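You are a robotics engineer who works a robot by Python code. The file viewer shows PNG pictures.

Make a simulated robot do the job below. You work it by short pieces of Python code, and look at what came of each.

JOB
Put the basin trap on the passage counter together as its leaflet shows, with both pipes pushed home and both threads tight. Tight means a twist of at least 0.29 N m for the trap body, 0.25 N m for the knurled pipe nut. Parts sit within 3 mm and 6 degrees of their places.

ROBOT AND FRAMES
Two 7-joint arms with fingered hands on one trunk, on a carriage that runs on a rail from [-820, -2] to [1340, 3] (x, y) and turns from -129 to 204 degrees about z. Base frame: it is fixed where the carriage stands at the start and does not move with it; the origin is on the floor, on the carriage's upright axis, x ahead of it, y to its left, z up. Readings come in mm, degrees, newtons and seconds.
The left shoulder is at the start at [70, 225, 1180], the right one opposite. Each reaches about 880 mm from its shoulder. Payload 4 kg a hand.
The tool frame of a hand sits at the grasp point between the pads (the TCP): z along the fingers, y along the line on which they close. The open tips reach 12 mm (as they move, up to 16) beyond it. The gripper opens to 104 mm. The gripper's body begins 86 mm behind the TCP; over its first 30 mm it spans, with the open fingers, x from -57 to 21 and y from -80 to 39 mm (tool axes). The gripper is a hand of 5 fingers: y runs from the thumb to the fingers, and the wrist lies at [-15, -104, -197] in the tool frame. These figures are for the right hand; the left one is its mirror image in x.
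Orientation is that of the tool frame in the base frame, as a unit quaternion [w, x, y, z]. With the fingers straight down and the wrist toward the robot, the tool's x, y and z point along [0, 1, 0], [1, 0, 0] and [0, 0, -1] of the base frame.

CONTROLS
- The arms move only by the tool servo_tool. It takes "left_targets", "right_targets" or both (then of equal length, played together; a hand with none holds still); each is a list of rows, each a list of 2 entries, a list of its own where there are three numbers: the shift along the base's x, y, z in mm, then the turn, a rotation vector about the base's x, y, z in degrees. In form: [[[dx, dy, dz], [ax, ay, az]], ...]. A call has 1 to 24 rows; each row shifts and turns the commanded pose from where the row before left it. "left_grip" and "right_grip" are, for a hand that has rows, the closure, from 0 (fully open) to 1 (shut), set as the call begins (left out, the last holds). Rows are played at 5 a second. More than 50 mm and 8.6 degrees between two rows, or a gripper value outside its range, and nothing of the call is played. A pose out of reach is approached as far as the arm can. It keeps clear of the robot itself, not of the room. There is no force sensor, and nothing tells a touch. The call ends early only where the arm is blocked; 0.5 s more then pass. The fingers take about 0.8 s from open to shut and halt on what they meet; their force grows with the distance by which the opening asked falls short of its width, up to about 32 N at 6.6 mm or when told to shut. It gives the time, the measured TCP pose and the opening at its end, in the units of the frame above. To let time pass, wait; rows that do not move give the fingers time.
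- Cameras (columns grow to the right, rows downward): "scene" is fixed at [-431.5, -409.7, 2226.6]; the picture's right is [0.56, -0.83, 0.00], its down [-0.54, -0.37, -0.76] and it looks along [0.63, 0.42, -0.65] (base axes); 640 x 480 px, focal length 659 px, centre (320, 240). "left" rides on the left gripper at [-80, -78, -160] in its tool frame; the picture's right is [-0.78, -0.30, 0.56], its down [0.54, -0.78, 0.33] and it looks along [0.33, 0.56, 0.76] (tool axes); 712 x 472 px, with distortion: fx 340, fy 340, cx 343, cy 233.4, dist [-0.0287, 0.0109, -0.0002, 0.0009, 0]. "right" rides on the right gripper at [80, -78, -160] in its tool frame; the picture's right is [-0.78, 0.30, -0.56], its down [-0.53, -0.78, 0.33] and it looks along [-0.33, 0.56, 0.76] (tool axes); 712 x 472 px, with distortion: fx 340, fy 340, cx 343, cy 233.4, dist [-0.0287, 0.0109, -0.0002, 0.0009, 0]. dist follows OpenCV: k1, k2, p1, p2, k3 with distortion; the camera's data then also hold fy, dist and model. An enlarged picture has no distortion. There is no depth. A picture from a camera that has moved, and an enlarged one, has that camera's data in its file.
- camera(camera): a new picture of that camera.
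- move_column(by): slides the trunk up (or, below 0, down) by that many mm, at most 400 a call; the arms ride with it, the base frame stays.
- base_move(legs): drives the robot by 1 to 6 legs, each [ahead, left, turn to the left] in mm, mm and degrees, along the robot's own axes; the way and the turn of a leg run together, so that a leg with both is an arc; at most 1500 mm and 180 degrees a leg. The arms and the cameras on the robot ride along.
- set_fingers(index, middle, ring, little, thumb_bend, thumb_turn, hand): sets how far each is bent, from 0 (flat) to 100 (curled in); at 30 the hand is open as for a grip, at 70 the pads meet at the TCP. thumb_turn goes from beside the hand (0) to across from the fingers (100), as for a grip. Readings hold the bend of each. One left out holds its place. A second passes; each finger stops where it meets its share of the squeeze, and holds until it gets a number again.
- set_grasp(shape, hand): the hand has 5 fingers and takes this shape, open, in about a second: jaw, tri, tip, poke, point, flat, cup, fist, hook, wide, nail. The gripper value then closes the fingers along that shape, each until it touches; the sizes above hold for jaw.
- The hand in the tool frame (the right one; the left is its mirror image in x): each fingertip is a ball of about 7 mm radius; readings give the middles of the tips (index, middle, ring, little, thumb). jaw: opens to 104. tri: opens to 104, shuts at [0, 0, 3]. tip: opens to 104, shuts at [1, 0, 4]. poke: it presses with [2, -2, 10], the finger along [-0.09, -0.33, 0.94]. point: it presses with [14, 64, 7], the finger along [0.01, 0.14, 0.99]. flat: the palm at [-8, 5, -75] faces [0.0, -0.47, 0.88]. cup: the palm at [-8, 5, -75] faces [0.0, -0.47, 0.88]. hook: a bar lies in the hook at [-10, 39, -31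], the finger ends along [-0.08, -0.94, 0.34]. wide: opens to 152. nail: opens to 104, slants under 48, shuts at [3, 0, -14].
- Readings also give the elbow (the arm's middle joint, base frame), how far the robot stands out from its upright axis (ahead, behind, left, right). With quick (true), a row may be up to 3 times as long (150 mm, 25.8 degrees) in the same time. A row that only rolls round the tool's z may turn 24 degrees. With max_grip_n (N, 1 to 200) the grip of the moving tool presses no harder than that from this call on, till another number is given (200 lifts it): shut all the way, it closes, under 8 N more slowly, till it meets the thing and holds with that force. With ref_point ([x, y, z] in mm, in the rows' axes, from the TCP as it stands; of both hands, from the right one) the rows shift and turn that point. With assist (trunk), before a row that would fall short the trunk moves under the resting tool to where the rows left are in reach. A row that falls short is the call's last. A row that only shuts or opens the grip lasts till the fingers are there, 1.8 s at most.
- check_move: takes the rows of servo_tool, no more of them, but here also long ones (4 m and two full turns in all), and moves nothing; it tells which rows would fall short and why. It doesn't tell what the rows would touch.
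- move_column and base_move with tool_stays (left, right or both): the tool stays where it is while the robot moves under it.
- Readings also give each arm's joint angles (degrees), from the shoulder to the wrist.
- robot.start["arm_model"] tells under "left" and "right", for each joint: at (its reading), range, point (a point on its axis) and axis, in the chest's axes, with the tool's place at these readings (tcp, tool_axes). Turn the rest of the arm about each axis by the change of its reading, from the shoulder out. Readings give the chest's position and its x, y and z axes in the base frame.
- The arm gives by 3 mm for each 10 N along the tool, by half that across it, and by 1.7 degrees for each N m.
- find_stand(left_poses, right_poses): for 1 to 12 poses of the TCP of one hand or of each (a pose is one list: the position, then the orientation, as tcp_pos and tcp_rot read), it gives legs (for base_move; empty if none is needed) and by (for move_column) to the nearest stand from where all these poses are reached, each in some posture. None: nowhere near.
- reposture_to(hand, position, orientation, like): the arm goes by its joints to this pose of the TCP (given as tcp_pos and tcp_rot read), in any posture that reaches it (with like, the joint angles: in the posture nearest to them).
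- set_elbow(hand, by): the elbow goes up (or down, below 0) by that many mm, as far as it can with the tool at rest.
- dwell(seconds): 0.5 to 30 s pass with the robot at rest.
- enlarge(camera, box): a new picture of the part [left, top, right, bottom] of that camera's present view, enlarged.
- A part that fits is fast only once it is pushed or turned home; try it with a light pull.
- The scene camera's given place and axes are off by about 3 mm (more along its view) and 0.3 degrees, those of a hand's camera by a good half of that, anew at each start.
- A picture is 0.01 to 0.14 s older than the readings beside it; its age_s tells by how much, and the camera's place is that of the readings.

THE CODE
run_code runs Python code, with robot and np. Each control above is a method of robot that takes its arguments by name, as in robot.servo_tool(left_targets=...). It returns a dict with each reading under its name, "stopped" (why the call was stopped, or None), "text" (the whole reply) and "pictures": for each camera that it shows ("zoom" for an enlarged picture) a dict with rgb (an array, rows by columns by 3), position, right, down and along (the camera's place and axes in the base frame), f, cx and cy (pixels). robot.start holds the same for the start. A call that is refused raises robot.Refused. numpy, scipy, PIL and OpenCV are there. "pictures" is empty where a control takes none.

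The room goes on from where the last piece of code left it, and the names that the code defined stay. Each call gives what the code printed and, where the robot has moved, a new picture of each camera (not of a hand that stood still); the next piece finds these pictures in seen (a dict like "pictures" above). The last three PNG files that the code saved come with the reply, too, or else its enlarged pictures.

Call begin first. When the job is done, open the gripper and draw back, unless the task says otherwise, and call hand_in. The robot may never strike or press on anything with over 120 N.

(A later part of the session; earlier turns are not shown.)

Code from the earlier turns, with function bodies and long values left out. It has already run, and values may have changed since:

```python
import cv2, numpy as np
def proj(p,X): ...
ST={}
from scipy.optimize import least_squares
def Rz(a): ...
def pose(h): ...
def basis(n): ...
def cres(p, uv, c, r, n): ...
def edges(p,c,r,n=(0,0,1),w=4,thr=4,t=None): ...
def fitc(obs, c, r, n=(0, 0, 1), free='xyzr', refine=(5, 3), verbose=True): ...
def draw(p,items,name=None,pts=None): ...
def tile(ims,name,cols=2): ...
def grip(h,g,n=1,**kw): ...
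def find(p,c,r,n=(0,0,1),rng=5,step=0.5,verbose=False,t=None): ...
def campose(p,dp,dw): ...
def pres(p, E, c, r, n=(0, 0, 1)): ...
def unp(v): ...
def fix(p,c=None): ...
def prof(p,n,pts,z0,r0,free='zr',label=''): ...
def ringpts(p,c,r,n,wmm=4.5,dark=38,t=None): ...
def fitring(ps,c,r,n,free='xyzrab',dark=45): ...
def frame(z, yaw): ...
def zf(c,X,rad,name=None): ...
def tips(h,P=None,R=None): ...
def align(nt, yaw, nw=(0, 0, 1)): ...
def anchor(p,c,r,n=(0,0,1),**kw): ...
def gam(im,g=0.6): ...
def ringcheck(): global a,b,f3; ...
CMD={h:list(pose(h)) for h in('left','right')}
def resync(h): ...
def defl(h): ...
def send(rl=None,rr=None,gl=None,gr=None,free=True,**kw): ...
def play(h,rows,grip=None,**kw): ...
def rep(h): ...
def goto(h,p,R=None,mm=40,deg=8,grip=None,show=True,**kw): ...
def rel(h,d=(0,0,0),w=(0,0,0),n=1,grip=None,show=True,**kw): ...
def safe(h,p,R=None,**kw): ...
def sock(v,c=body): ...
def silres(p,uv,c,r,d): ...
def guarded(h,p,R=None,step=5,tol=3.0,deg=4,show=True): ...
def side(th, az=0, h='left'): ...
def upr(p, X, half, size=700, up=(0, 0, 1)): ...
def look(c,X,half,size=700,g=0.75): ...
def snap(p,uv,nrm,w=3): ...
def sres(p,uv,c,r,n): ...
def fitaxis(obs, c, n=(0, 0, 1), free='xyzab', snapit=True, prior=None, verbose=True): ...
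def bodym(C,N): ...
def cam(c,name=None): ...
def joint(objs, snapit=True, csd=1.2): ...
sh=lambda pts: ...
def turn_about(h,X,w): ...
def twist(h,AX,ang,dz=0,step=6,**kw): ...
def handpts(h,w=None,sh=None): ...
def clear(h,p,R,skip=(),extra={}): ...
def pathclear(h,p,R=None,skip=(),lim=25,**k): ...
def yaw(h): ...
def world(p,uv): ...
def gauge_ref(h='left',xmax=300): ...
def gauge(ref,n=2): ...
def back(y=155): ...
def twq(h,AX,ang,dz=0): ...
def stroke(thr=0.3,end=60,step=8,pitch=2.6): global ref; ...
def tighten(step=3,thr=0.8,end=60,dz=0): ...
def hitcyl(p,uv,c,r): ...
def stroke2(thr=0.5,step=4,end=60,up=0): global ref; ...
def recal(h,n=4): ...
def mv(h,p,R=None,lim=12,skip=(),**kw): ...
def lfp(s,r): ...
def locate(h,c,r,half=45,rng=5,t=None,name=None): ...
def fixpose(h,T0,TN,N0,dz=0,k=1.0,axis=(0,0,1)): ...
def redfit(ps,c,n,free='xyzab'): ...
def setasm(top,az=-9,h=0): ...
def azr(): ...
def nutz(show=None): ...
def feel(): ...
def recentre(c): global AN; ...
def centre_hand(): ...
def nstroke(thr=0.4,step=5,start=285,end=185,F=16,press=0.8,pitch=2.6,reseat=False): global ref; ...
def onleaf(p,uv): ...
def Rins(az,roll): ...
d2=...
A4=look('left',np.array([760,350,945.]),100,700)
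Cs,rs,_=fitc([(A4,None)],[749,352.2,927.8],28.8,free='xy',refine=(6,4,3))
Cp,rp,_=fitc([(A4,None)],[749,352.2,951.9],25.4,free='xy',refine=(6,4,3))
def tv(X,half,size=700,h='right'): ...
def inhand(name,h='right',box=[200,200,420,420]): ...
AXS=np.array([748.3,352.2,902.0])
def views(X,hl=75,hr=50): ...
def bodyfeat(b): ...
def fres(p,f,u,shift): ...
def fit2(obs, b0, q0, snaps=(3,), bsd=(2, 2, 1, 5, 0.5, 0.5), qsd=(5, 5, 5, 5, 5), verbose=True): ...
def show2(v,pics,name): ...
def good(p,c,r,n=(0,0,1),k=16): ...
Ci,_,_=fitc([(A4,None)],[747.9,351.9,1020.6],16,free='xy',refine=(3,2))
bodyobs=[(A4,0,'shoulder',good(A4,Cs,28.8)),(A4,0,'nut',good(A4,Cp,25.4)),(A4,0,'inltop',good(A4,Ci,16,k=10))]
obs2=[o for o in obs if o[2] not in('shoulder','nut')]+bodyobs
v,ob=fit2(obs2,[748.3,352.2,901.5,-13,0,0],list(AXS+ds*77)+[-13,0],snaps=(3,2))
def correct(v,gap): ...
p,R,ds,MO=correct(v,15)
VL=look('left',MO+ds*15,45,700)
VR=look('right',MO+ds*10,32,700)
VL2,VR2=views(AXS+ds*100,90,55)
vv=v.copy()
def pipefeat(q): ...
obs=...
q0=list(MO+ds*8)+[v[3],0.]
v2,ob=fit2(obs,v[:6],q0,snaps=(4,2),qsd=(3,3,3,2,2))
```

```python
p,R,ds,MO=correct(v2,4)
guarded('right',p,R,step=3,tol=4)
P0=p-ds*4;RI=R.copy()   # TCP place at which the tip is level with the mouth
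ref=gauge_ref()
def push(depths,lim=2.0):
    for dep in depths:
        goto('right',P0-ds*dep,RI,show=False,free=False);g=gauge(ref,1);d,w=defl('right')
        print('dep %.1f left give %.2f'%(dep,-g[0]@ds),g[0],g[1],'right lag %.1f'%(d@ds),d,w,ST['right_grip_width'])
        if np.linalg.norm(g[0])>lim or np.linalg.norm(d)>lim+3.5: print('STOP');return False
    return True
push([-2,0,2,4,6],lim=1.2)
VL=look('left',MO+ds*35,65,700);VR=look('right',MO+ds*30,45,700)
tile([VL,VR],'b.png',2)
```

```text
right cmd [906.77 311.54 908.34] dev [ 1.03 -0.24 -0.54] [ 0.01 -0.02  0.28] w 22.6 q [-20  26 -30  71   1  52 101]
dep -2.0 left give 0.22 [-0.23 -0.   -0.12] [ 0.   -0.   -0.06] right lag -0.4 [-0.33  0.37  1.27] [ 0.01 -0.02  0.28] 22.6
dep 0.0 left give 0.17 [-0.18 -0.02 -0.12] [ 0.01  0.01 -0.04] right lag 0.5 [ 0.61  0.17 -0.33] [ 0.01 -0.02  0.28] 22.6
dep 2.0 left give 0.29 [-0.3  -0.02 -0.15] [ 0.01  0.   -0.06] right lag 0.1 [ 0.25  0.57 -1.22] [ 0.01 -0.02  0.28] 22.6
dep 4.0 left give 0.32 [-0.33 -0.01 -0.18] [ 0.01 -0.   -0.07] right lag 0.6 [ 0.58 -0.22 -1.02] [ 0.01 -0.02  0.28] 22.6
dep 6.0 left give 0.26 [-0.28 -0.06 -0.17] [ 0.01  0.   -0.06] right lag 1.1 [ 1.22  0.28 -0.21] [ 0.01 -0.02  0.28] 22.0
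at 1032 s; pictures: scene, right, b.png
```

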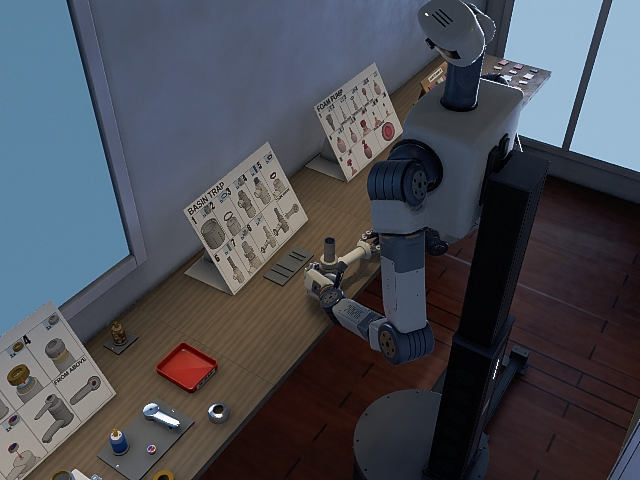

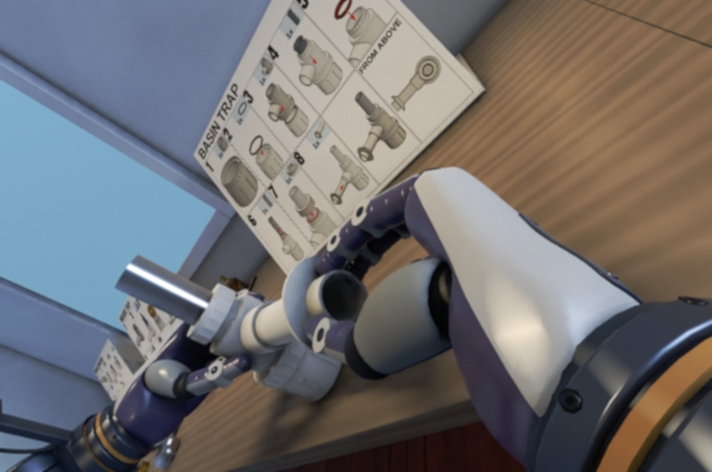

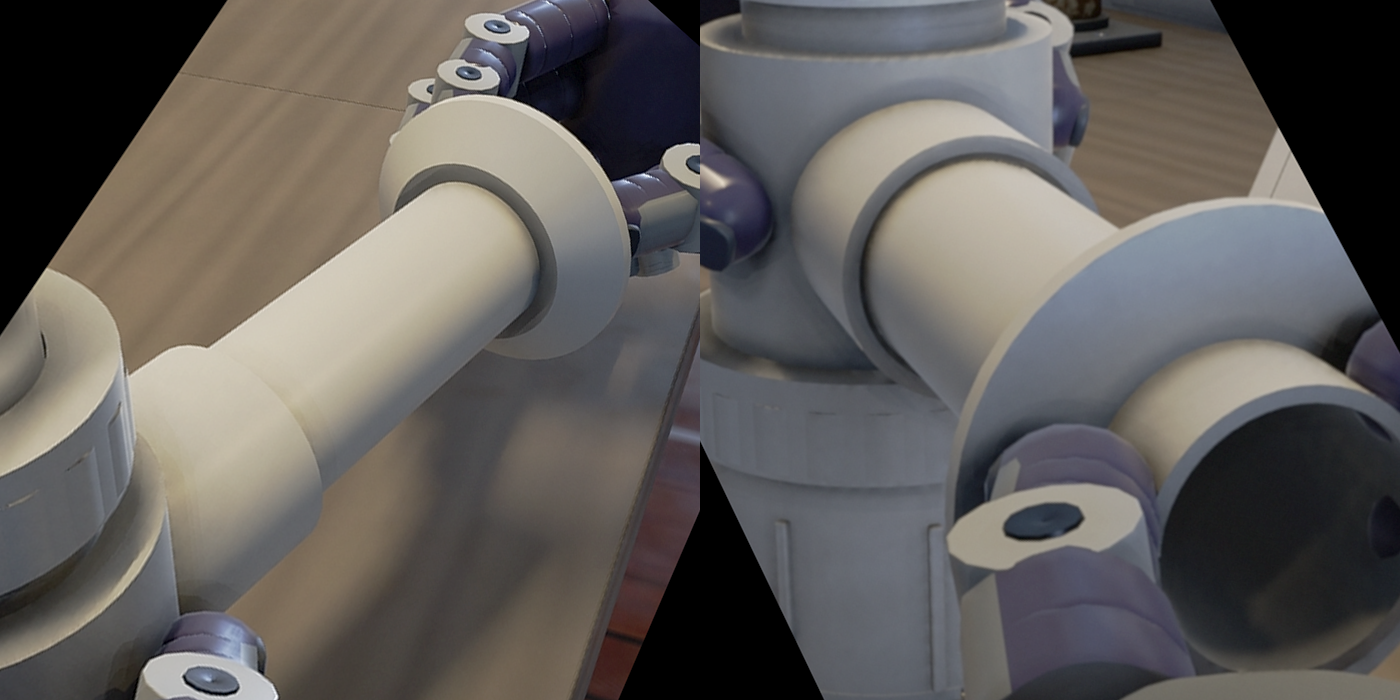

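```python
def depth(guess,name=None):
    V=look('left',MO+ds*35,65,700)
    # mouth and flange as seen by the left camera only
    mp=np.array([(190,345),(225,352),(265,380),(300,425),(320,480),(321,510)],float)
    n=ds;M=MO.copy()
    def fit(c,r,pts,ws):
        s=0;a,b,_=basis(n);x=np.zeros(3)
        for w in ws:
            E=edges(V,c+n*x[0]+a*x[1]+b*x[2],r,n,w=w)
            if pts is not None:
                E=E[[np.linalg.norm(pts-e,axis=1).min()<30 for e in E]]
            x=least_squares(lambda x:np.r_[cres(V,E,c+n*x[0]+a*x[1]+b*x[2],r,n),x[1:]/0.6],x,loss='cauchy').x
        return c+n*x[0]+a*x[1]+b*x[2],len(E)
    Mc,k1=fit(M-v2[11:14],19.7,mp,(8,4,2))
    Fc,k2=fit(Mc+ds*(91.2-guess),30.05,None,(8,5,3,2))
    dep=91.2-(Fc-Mc)@ds
    if name: draw(V,[(Mc,19.7,n),(Fc,30.05,n)],name)
    return round(float(dep),2),k1,k2
print(depth(6))
push([8,10,12,14,16,18,20],lim=1.5)
dd=(P0-CMD['right'][0])@ds
print(dd,depth(dd-1,'a.png'))
```

```text
(4.31, 45, 75)
dep 8.0 left give 0.38 [-0.41 -0.07 -0.22] [ 0.02 -0.01 -0.09] right lag -0.1 [0.06 0.78 0.39] [ 0.01 -0.02  0.28] 22.0
dep 10.0 left give 0.32 [-0.35 -0.05 -0.1 ] [-0.   -0.   -0.09] right lag 0.8 [0.9  0.19 0.5 ] [ 0.01 -0.02  0.28] 22.0
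dep 12.0 left give 0.34 [-0.37 -0.08 -0.18] [ 0.01 -0.   -0.09] right lag -0.6 [-0.67 -0.11  0.3 ] [ 0.01 -0.02  0.28] 22.0
dep 14.0 left give 0.29 [-0.31 -0.06 -0.15] [ 0.01  0.   -0.08] right lag 0.9 [ 0.87 -0.3   0.21] [ 0.01 -0.02  0.28] 22.0
dep 16.0 left give 0.29 [-0.32 -0.08 -0.16] [ 0.01  0.01 -0.07] right lag -0.4 [-0.09  1.2   0.01] [ 0.01 -0.02  0.28] 22.0
dep 18.0 left give 0.37 [-0.4  -0.07 -0.14] [ 0.   -0.   -0.08] right lag 0.1 [0.15 0.3  0.82] [ 0.01 -0.02  0.28] 22.0
dep 20.0 left give 0.38 [-0.4  -0.05 -0.13] [ 0.   -0.01 -0.09] right lag -0.0 [-0.22 -0.79 -0.58] [ 0.01 -0.02  0.28] 22.0
19.999999999999996 (22.79, 45, 71)
at 1036 s; pictures: scene, right, a.png
```

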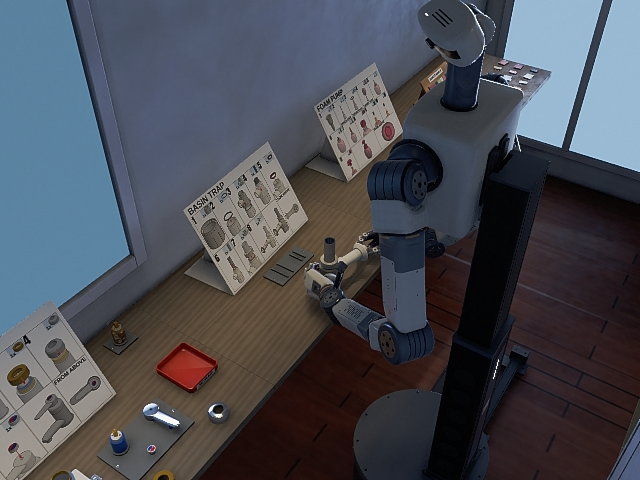

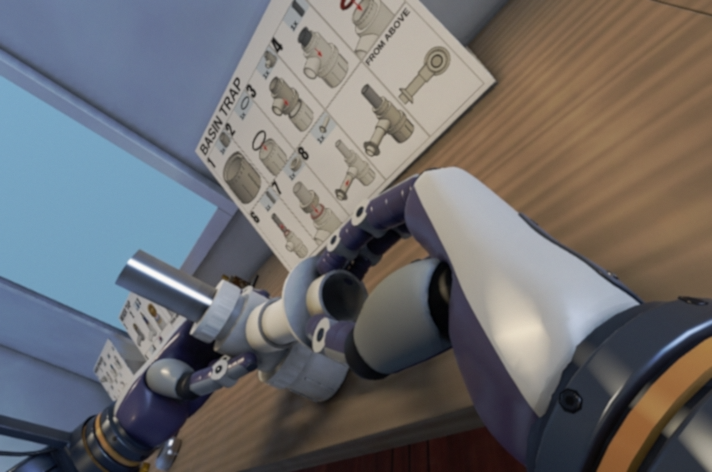

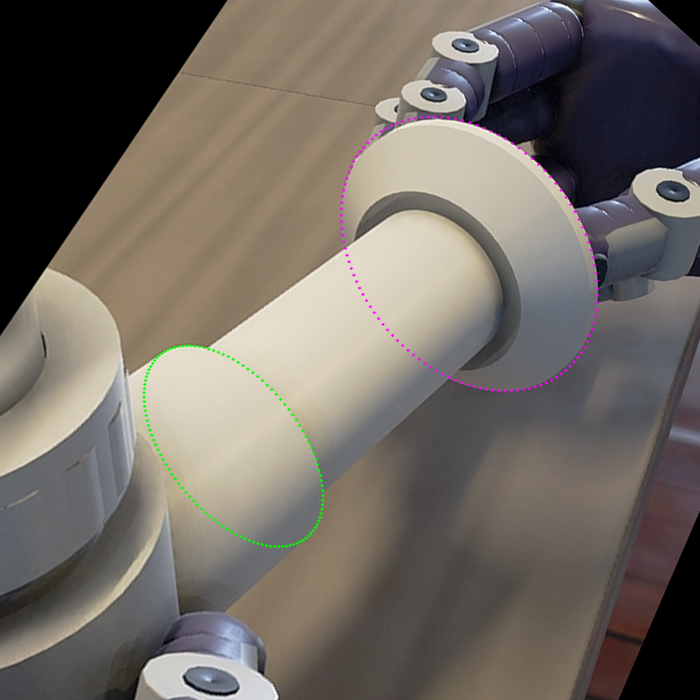

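```python
def cone_depth(guess,name=None):
    V=look('left',MO+ds*35,65,700)
    mp=np.array([(190,345),(225,352),(265,380),(300,425),(320,480),(321,510)],float)
    n=ds;a,b,_=basis(n)
    def fit(c,r,sel,ws,lat):
        x=np.zeros(3)
        for w in ws:
            C=c+n*x[0]+a*x[1]+b*x[2];E=edges(V,C,r,n,w=w);E=E[sel(E,C)]
            x=least_squares(lambda x:np.r_[cres(V,E,c+n*x[0]+a*x[1]+b*x[2],r,n),x[1:]/lat],x,loss='cauchy').x
        return c+n*x[0]+a*x[1]+b*x[2],len(E)
    # far half of each circle (upper right in the picture)
    sel=lambda E,C:((E-proj(V,C))@np.array([0.77,-0.63]))>0
    g=gauge(ref,1)[0]
    Mc,k1=fit(MO-v2[11:14],19.7,sel,(8,4,2),0.5)
    Fc,k2=fit(Mc+ds*(93.9-guess),30.05,sel,(7,4,2),0.15)
    if name: draw(V,[(Mc,19.7,n),(Fc,30.05,n)],name)
    return round(float(93.9-(Fc-Mc)@ds),2)
print(cone_depth(20));est=20
for dep in [21,22,23,24,25,26,27,28]:
    ok=push([dep],lim=2.0);est=cone_depth(est+0.5,'a.png');print('   real',est)
    if not ok: break
```

```text
19.1
dep 21.0 left give 0.37 [-0.4  -0.05 -0.17] [ 0.01 -0.   -0.09] right lag 0.9 [ 1.05  0.56 -0.38] [ 0.01 -0.02  0.28] 22.0
   real 19.64
dep 22.0 left give -0.37 [0.4  0.06 0.04] [-0.01  0.06  0.1 ] right lag 0.5 [ 0.72  0.71 -0.37] [ 0.01 -0.02  0.28] 22.0
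   real 20.48
dep 23.0 left give -0.21 [0.22 0.03 0.03] [-0.    0.03  0.06] right lag 0.9 [0.99 0.16 0.43] [ 0.01 -0.02  0.28] 22.0
   real 21.94
dep 24.0 left give -0.29 [ 0.31  0.07 -0.01] [0.01 0.02 0.08] right lag 1.3 [ 1.16 -0.79  0.13] [ 0.01 -0.02  0.28] 22.0
   real 22.67
dep 25.0 left give -0.37 [ 0.4   0.06 -0.01] [0.01 0.03 0.09] right lag 1.3 [ 1.23 -0.34 -0.07] [ 0.01 -0.02  0.28] 22.0
   real 23.51
dep 26.0 left give -0.23 [0.28 0.16 0.18] [-0.03  0.05  0.11] right lag 1.8 [ 1.5  -1.38  0.24] [ 0.01 -0.02  0.28] 22.0
   real 24.41
dep 27.0 left give -0.06 [0.1  0.16 0.01] [0.01 0.04 0.12] right lag 1.9 [ 1.56 -1.63 -0.36] [0.02 0.06 0.11] 22.0
   real 24.86
dep 28.0 left give 1.38 [-1.42  0.03  0.32] [-0.03 -0.03 -0.09] right lag 1.6 [ 1.33 -1.18  0.44] [0.02 0.06 0.11] 22.0
   real 24.97
at 1040 s; pictures: scene, right, a.png
```

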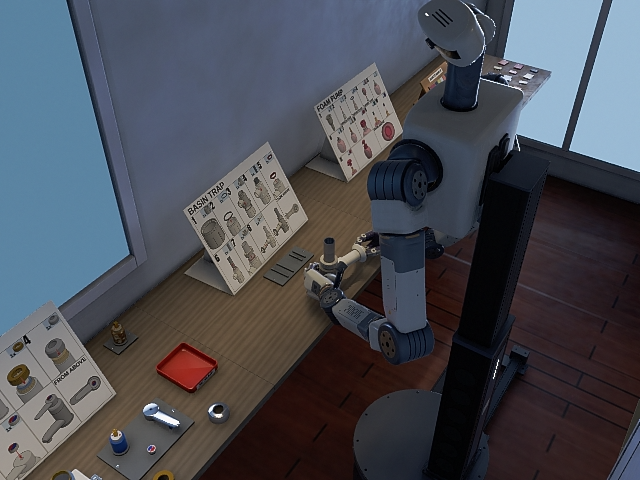

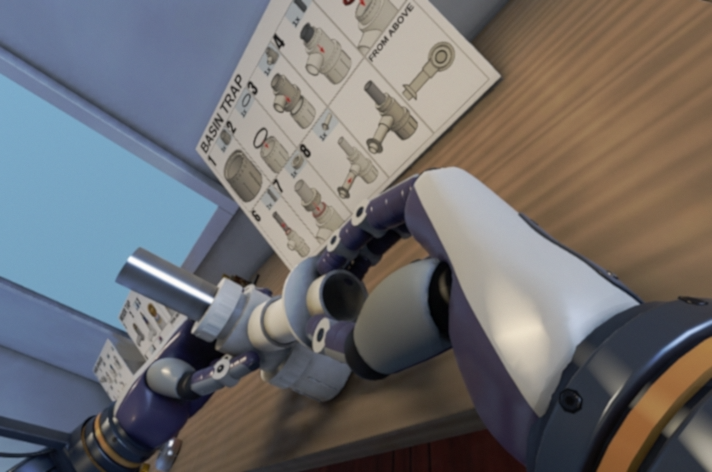

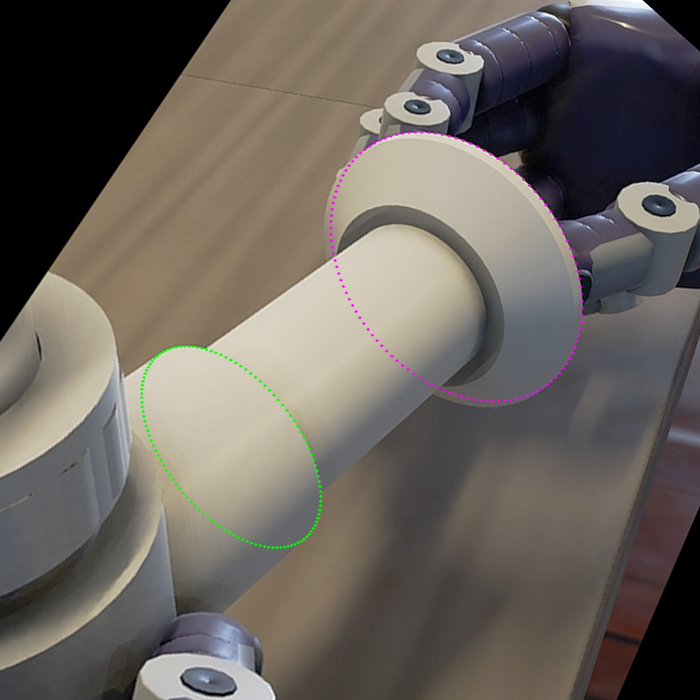

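```python
for dep in [29.5,31,32.5,34,35.5,37,38.5]:
    ok=push([dep],lim=4.6);est=cone_depth(est,'a.png');print('   real',est)
    if not ok: break
print(ST['left_fingertips'],ST['right_fingertips'])
```

```text
dep 29.5 left give 2.15 [-2.06  0.6   0.45] [-0.06  0.05  0.05] right lag 1.9 [ 1.79 -0.75 -0.85] [-0.15  0.    0.12] 21.8
   real 24.37
dep 31.0 left give 2.82 [-2.74  0.65 -0.11] [0.05 0.1  0.09] right lag 3.3 [ 3.04 -1.42 -0.65] [-0.07 -0.01  0.04] 21.8
   real 24.2
dep 32.5 left give 2.50 [-2.3   1.09  0.43] [-0.11  0.24  0.32] right lag 4.3 [ 4.19 -1.   -1.55] [-0.15  0.    0.12] 21.8
   real 29.42
dep 34.0 left give 3.51 [-3.28  1.34  0.46] [-0.02  0.22  0.25] right lag 5.0 [ 4.94 -0.97 -0.64] [-0.15  0.    0.12] 21.8
   real 30.95
dep 35.5 left give 5.11 [-4.88  1.57  0.16] [0.14 0.24 0.16] right lag 4.5 [ 4.3  -1.44 -1.64] [-0.15  0.    0.12] 21.9
STOP
   real 30.96
[[-8.9, 31.6, 4.0], [10.3, 32.0, 3.9], [25.1, -4.2, -65.4], [37.4, -5.1, -70.1], [-0.2, -33.2, 3.5]] [[7.7, 14.5, 4.1], [-9.4, 18.5, 5.1], [-26.1, -3.7, -65.6], [-37.5, -4.7, -70.9], [0.6, -20.7, 3.4]]
at 1043 s; pictures: scene, right, left, a.png
```

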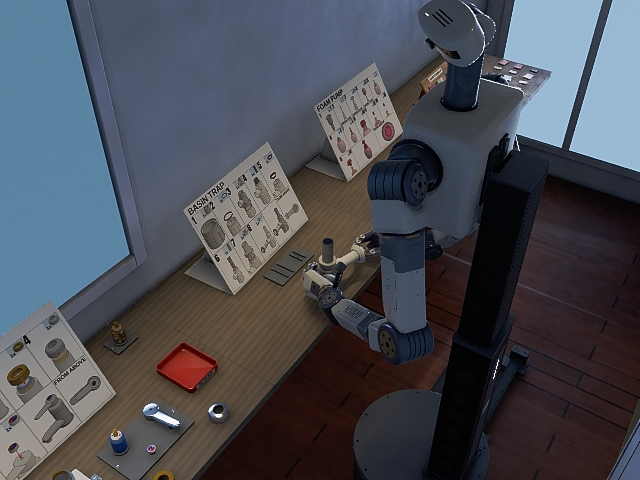

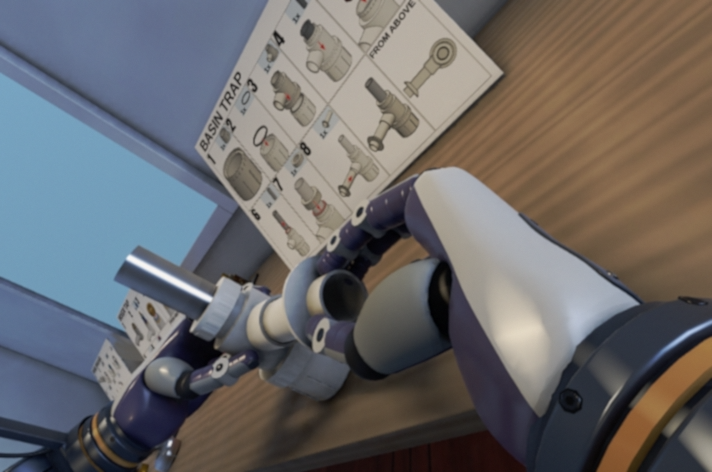

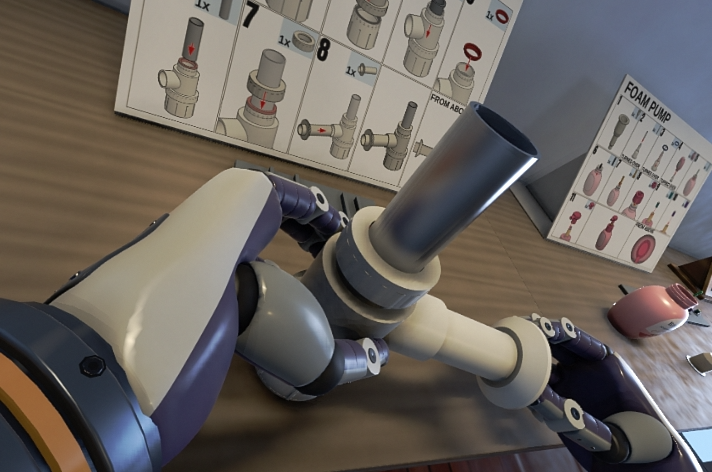

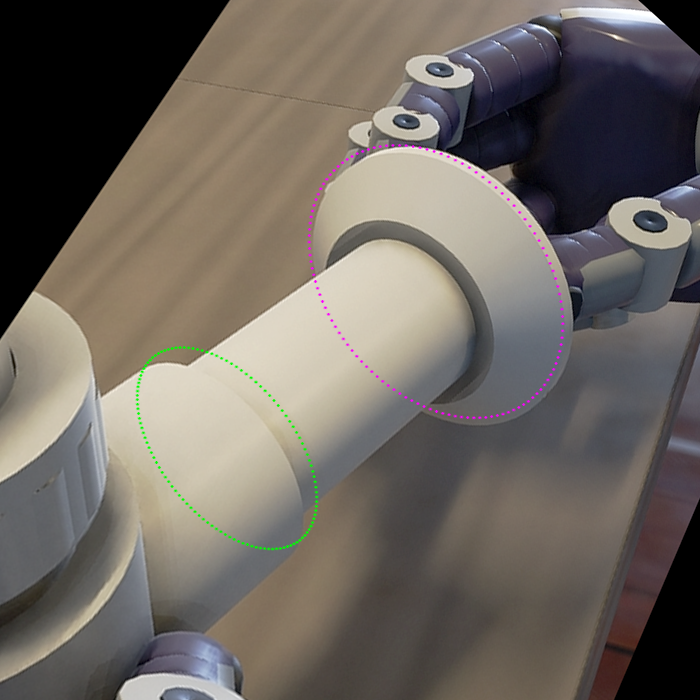

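```python
robot.dwell(seconds=1)
push([33,31,29,27.5,26.5],lim=6)
print('real',cone_depth(25.5,'a.png'))
B0=look('left',MO+ds*35,65,700)
push([25.5,24.5,23.5,22.5],lim=6)
print('real',cone_depth(25.5,'b.png'))
B1=look('left',MO+ds*35,65,700)
```

```text
dep 33.0 left give 3.94 [-3.64  1.7   0.68] [0.01 0.28 0.31] right lag 2.6 [ 2.38 -1.02 -1.65] [-0.1  -0.25  0.03] 21.8
dep 31.0 left give 2.65 [-2.39  1.35  0.49] [0.04 0.27 0.32] right lag 2.4 [ 2.44 -0.02 -0.45] [-0.09 -0.17  0.04] 21.8
dep 29.0 left give 2.01 [-1.92  0.62 -0.  ] [0.16 0.13 0.1 ] right lag 1.1 [ 1.2   0.07 -0.36] [-0.09 -0.17  0.04] 22.5
dep 27.5 left give 1.86 [-1.83  0.36  0.24] [ 0.12  0.03 -0.12] right lag 1.2 [ 0.85 -1.36 -0.86] [-0.07 -0.01  0.36] 22.5
dep 26.5 left give 1.64 [-1.59  0.37  0.55] [ 0.06  0.03 -0.11] right lag 0.4 [ 0.18 -1.11 -0.56] [ 0.09 -0.03  0.36] 22.5
real 24.25
dep 25.5 left give 0.25 [-0.23  0.13  0.31] [ 0.1   0.02 -0.06] right lag -0.6 [-0.69 -0.46 -0.46] [-0.07 -0.01  0.36] 22.6
dep 24.5 left give -0.39 [ 0.37 -0.11  1.35] [ 0.06  0.03 -0.08] right lag -0.9 [-0.86  0.19  1.23] [-0.07 -0.01  0.2 ] 22.6
dep 23.5 left give -0.81 [ 0.82 -0.02  1.25] [ 0.08  0.03 -0.02] right lag -0.6 [-0.53  0.24 -0.47] [ 0.09 -0.03  0.36] 22.6
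dep 22.5 left give -0.77 [ 0.78 -0.02  1.38] [ 0.06  0.04 -0.03] right lag -1.4 [-1.4   0.39 -0.57] [ 0.09 -0.03  0.36] 22.5
real 24.2
at 1048 s; pictures: scene, right, left, a.png, b.png
```

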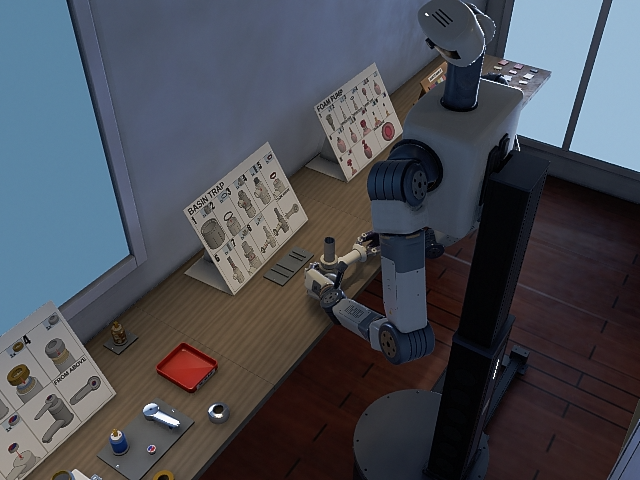

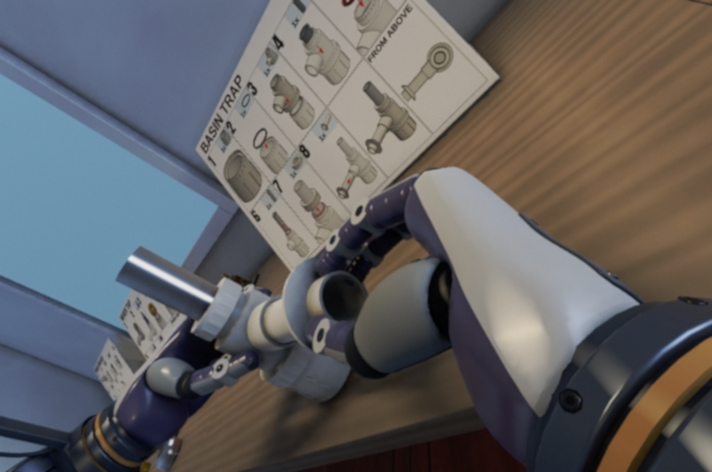

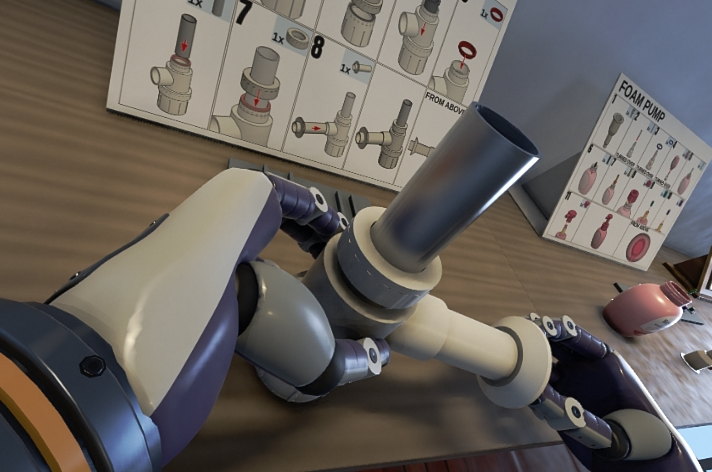

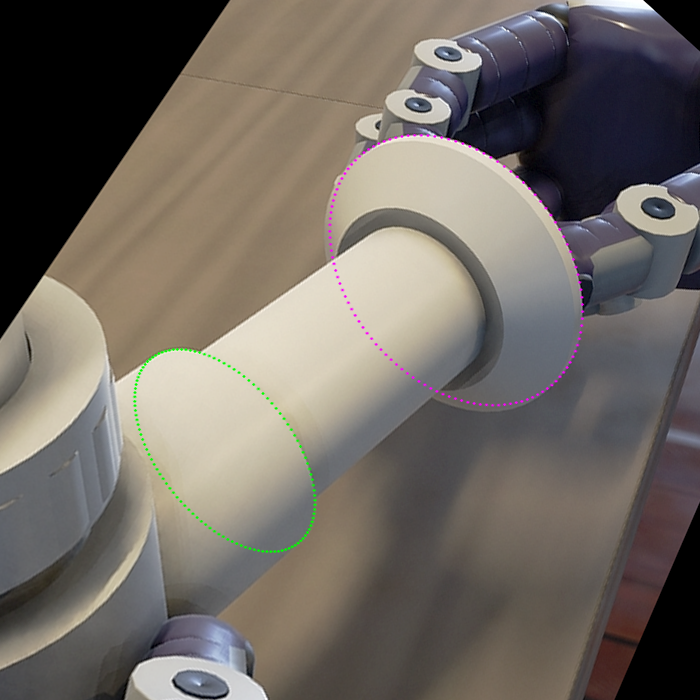

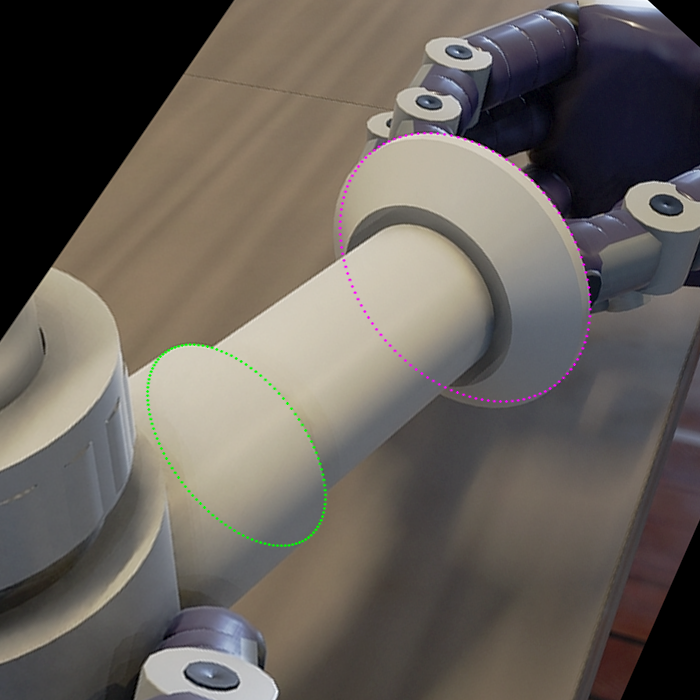

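```python
def cone_depth(guess,name=None,off=0):
    V=look('left',MO+ds*35,65,700)
    n=ds;a,b,_=basis(n)
    def fit(c,r,sel,ws,lat):
        x=np.zeros(3)
        for w in ws:
            C=c+n*x[0]+a*x[1]+b*x[2];E=edges(V,C,r,n,w=w);E=E[sel(E,C)]
            x=least_squares(lambda x:np.r_[cres(V,E,c+n*x[0]+a*x[1]+b*x[2],r,n),x[1:]/lat],x,loss='cauchy').x
        return c+n*x[0]+a*x[1]+b*x[2],len(E)
    sel=lambda E,C:((E-proj(V,C))@np.array([0.77,-0.63]))>0
    Mc,k1=fit(MO-v2[11:14]+(pose('left')[0]-ref['tcp'])+ds*off,19.7,sel,(8,4,2),0.5)
    Fc,k2=fit(Mc+ds*(93.9-guess),30.05,sel,(7,4,2),0.15)
    if name: draw(V,[(Mc,19.7,n),(Fc,30.05,n)],name)
    return round(float(93.9-(Fc-Mc)@ds),2)
for dep in [21.5,20.5,19.5]:
    push([dep],lim=6);print('  real',cone_depth(24.2,'a.png'))
```

```text
dep 21.5 left give -0.47 [ 0.38 -0.41  0.13] [ 0.29 -0.04 -0.26] right lag -1.8 [-2.06 -0.67 -0.57] [0.03 0.14 0.28] 22.2
  real 24.11
dep 20.5 left give -1.01 [ 0.94 -0.38  0.36] [-0.12 -0.04  0.01] right lag -2.4 [-2.53 -0.32 -0.68] [0.12 0.13 0.36] 22.2
  real 23.96
dep 19.5 left give -0.88 [ 0.77 -0.55  0.05] [-0.07 -0.12 -0.13] right lag -2.7 [-2.6   0.83 -0.88] [0.12 0.13 0.36] 22.1
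  real 23.94
at 1050 s; pictures: scene, a.png
```

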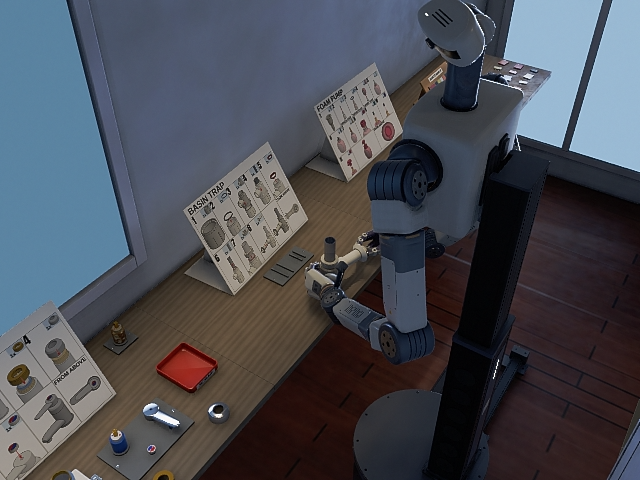

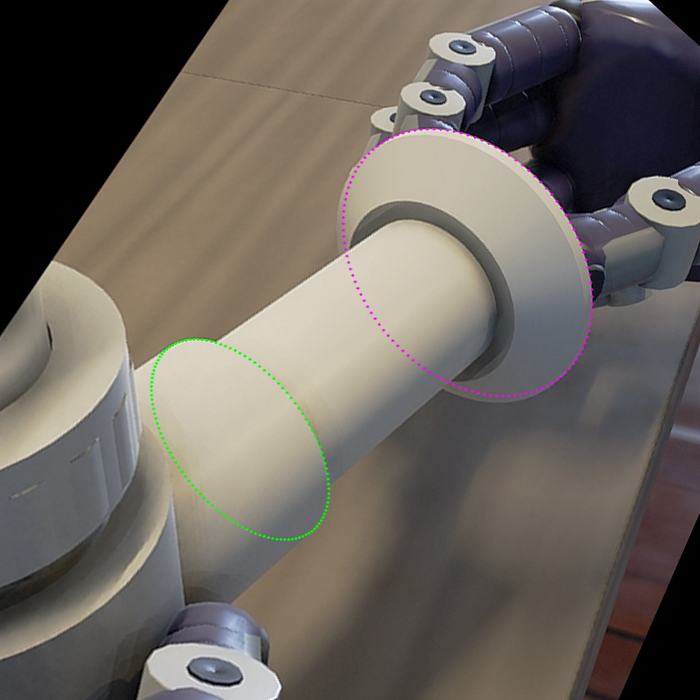

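```python
push([22,25,28],lim=8);print('  real',cone_depth(24.2))
for dep in [31,34,36,38]:
    push([dep],lim=8);print('  real',cone_depth(24.2,'a.png',off=-0.12*(dep-25)))
push([35,32,29,27,25.5,24.8],lim=8);print('  real',cone_depth(24.2,'b.png'))
```

```text
dep 22.0 left give -1.47 [ 1.46 -0.23  0.33] [-0.11 -0.01  0.11] right lag -0.6 [-0.48  0.71 -0.87] [0.03 0.14 0.28] 22.0
dep 25.0 left give -0.59 [ 0.68  0.26 -0.3 ] [0.05 0.09 0.25] right lag 1.9 [ 1.63 -1.14 -0.17] [-0.08 -0.09  0.19] 22.0
dep 28.0 left give 0.42 [-0.28  0.57 -0.66] [0.14 0.18 0.3 ] right lag 2.3 [ 2.23 -0.48 -0.36] [-0.08 -0.09  0.19] 21.9
  real 23.94
dep 31.0 left give 2.30 [-2.18  0.77 -0.01] [0.02 0.14 0.21] right lag 2.9 [ 2.74 -1.02  1.05] [-0.09 -0.17  0.2 ] 22.1
  real 23.85
dep 34.0 left give 4.01 [-3.77  1.46  0.56] [-0.14  0.12  0.21] right lag 4.8 [ 4.64 -1.07 -0.94] [-0.09 -0.17  0.2 ] 22.9
  real 23.92
dep 36.0 left give 4.63 [-4.34  1.69  0.01] [-0.04  0.24  0.37] right lag 4.7 [ 4.68 -0.67 -0.04] [-0.09 -0.17  0.04] 23.6
  real 23.81
dep 38.0 left give 5.16 [-4.8   2.05 -0.51] [0.06 0.33 0.52] right lag 6.8 [ 6.52 -1.86 -0.83] [-0.09 -0.17  0.04] 23.7
  real 24.11
dep 35.0 left give 5.32 [-4.99  1.96  0.25] [-0.06  0.21  0.33] right lag 4.3 [ 4.11 -1.12 -0.94] [-0.09 -0.17  0.04] 23.7
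dep 32.0 left give 3.24 [-3.01  1.31  0.34] [-0.03  0.21  0.23] right lag 2.5 [ 2.51 -0.47 -0.35] [-0.08 -0.09  0.03] 23.7
dep 29.0 left give 1.99 [-1.82  0.91 -0.44] [0.14 0.15 0.14] right lag 1.8 [ 1.7  -0.63 -0.56] [-0.01 -0.18  0.28] 23.6
dep 27.0 left give 0.22 [-0.13  0.34 -0.27] [0.13 0.14 0.19] right lag 1.9 [ 2.16  0.87 -0.66] [-0.07 -0.01  0.2 ] 23.6
dep 25.5 left give -0.41 [0.43 0.01 0.09] [0.04 0.09 0.15] right lag -0.3 [-0.49 -0.56 -0.46] [ 0.01 -0.02  0.28] 23.6
dep 24.8 left give -0.59 [ 0.6  -0.02  0.26] [0.   0.08 0.14] right lag -0.7 [-0.67  0.01 -0.37] [ 0.01 -0.02  0.28] 23.5
  real 24.7
at 1057 s; pictures: scene, a.png, b.png
```

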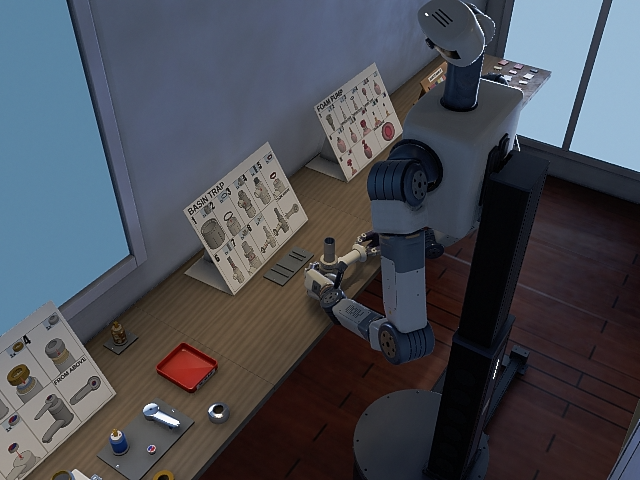

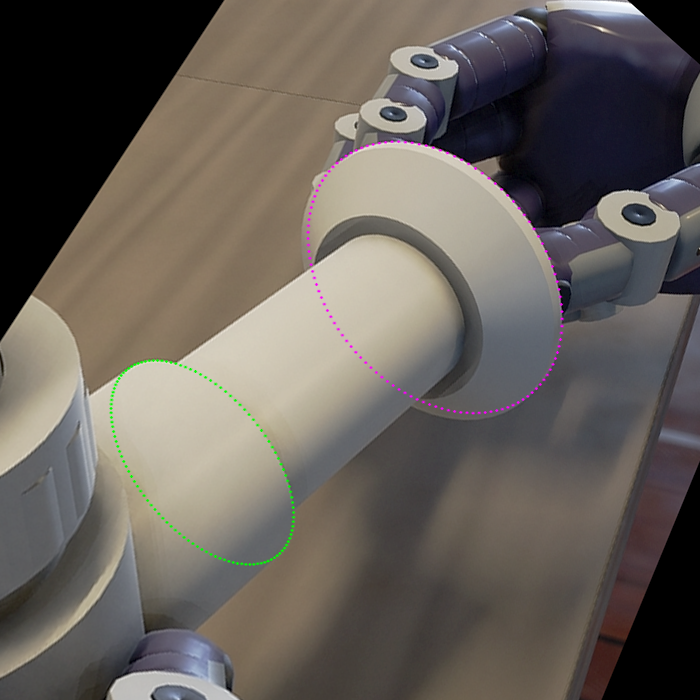

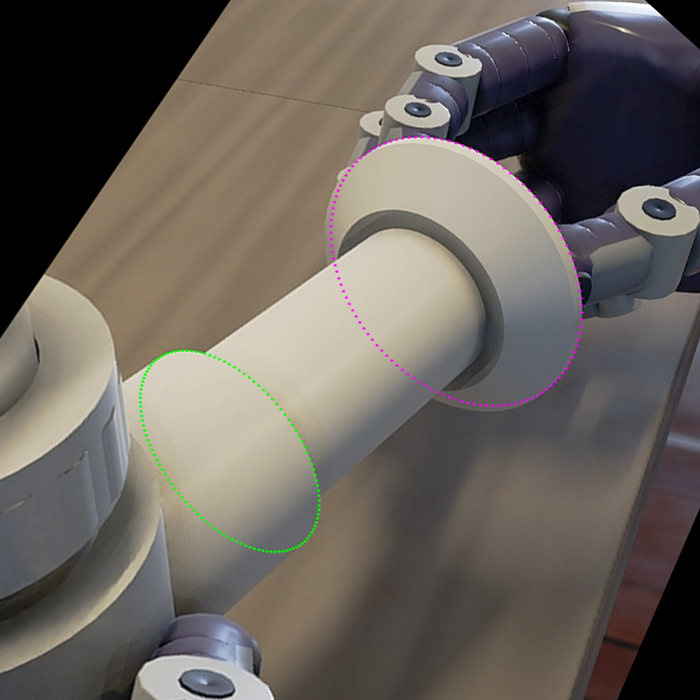

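```python
push([25.3],lim=8)
grip('right',1,max_grip_n=4);grip('right',1,n=2)
grip('right',0.55);grip('right',0.4)
guarded('right',CMD['right'][0]+ds*35,step=7,tol=4)
print(gauge(ref,2));print('real',cone_depth(24.2,'b.png'))
VL=look('left',AXS+ds*50+[0,0,30],110,700);VR=look('right',AXS+ds*60+[0,0,10],110,700)
tile([VL,VR],'a.png',2)
```

```text
dep 25.3 left give 0.06 [-0.06  0.01  0.59] [ 0.    0.03 -0.01] right lag 0.3 [0.52 0.69 0.24] [ 0.01 -0.02  0.28] 23.5
right cmd [912.29 310.12 908.35] dev [ 0.71 -0.22 -0.45] [-0.07 -0.01  0.2 ] w 63.8 q [-20  27 -31  70   2  52 100]
(array([ 0.34, -0.01,  0.8 ]), array([-0.08,  0.08,  0.05]), 136, np.float64(0.09788862758230332))
real 23.67
at 1064 s; pictures: scene, right, b.png, a.png
```

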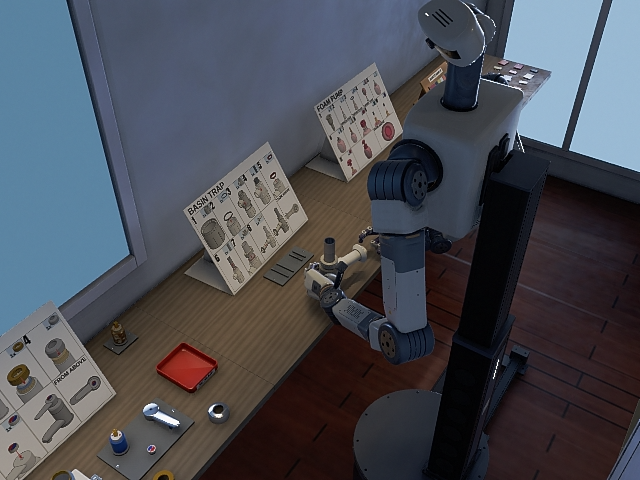

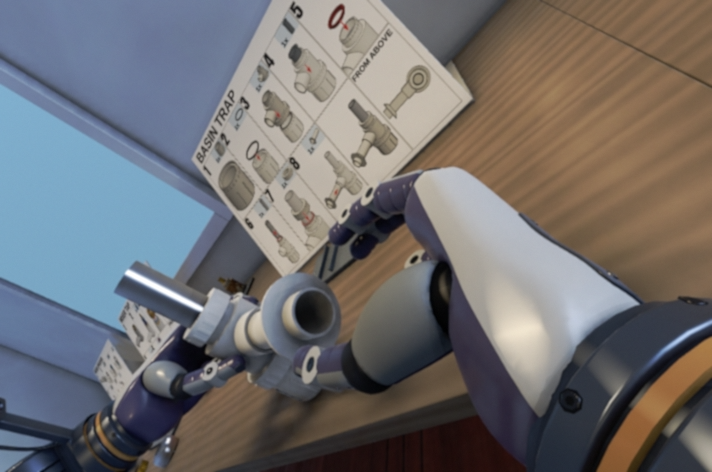

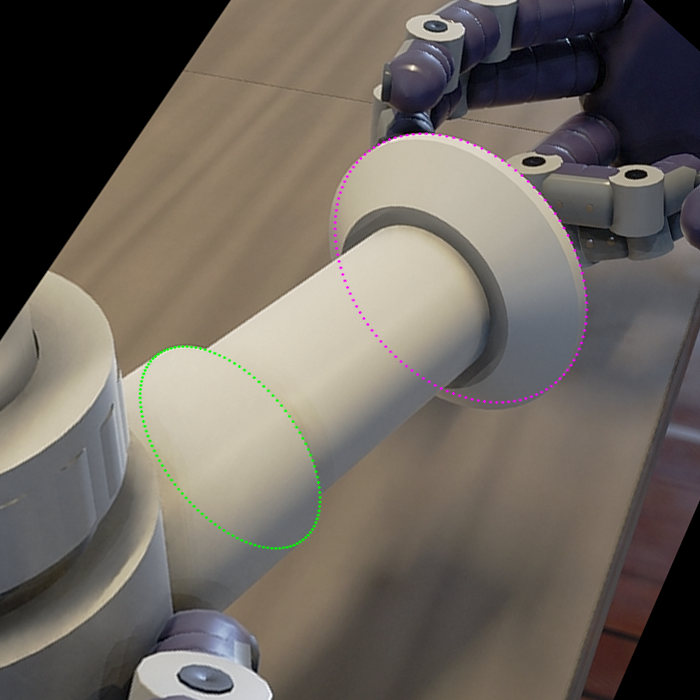

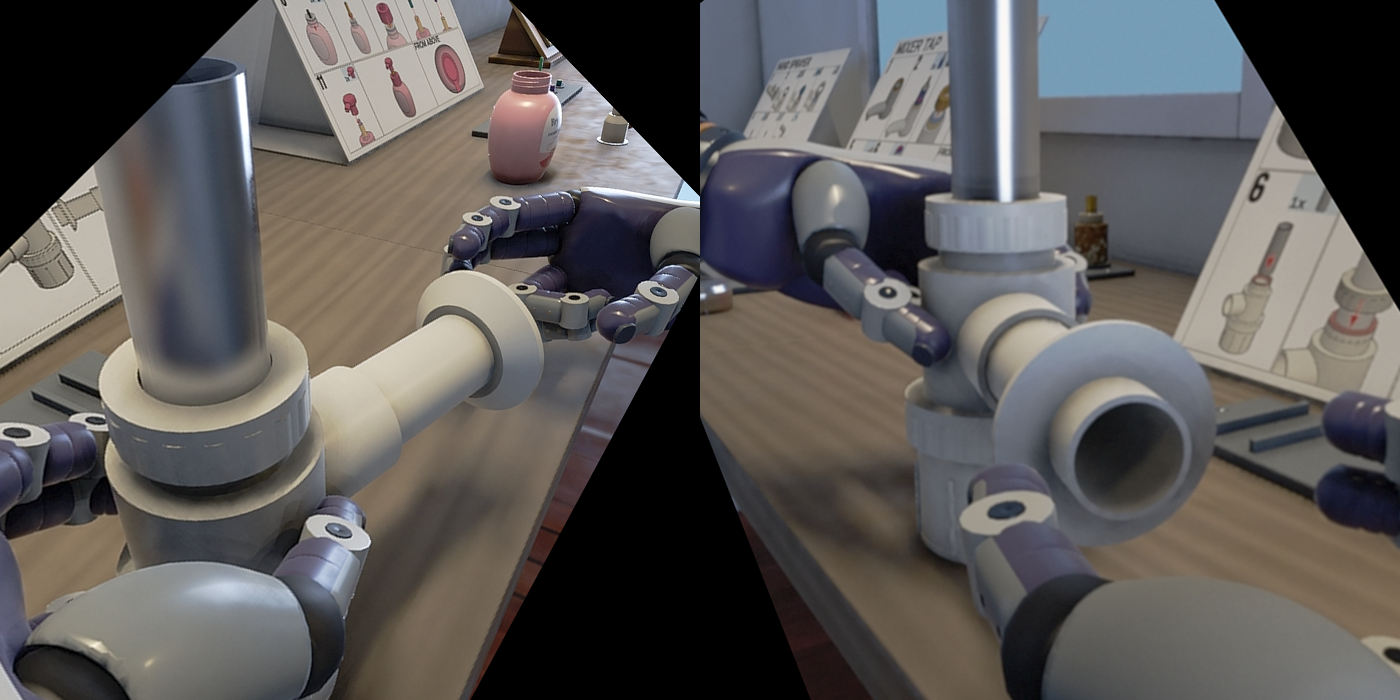

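```python
grip('left',1,max_grip_n=8);grip('left',1,max_grip_n=2);grip('left',1,n=3)
S0=look('right',AXS+ds*60+[0,0,10],110,700)
grip('left',0.40);rep('left')
robot.dwell(seconds=1)
S1=look('right',AXS+ds*60+[0,0,10],110,700)
print(np.abs(S0['rgb'].astype(int)-S1['rgb']).mean(), ST['left_fingertips'])
tile([S0,S1],'a.png',2)
```

```text
left cmd [746.01 353.7  906.27] dev [-0.31 -0.5  -1.47] [ 0.16  0.09 -0.24] w 62.7 q [-22  19 -25  92 119 -14 -43]
5.069369387755102 [[-8.4, 37.6, 4.8], [9.2, 38.0, 3.9], [24.1, -6.2, -56.2], [36.0, -8.4, -62.9], [0.1, -38.6, 3.5]]
at 1069 s; pictures: scene, left, a.png
```

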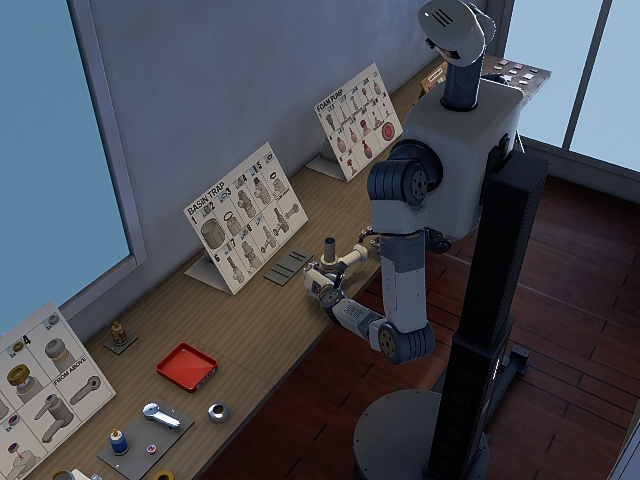

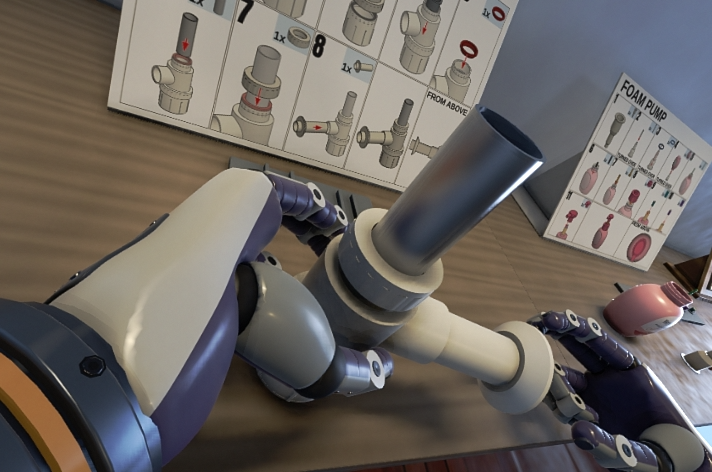

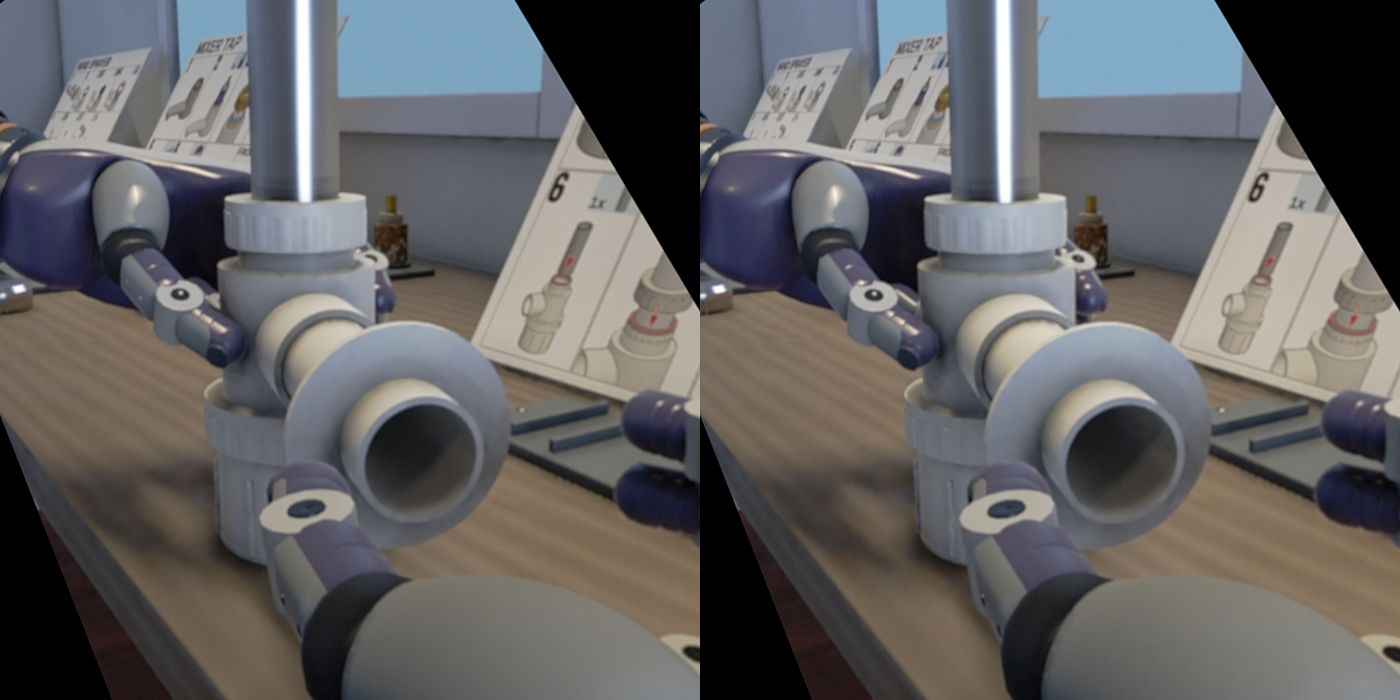

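```python
grip('left',0.15)
ok=guarded('left',CMD['left'][0]-d2*75+[0,0,5],step=10,tol=4);print(ok)
ok2=guarded('right',CMD['right'][0]+ds*50+[0,0,10],step=12,tol=4);print(ok2)
robot.dwell(seconds=2)
F1=look('left',AXS+ds*40+[0,0,20],125,700);F2=look('right',AXS+ds*50+[0,0,15],120,700)
tile([F1,F2],'a.png',2)
```

```text
left cmd [672.15 340.68 911.27] dev [ 0.25  0.32 -0.17] [ 0.16  0.09 -0.24] w 90.7 q [-27  24 -16  94 124 -22 -44]
True
right cmd [960.72 297.71 918.48] dev [ 1.18 -0.51 -0.68] [-0.   -0.1   0.11] w 63.8 q [-23  32 -28  72   2  56 104]
True
at 1080 s; pictures: scene, right, left, a.png
```

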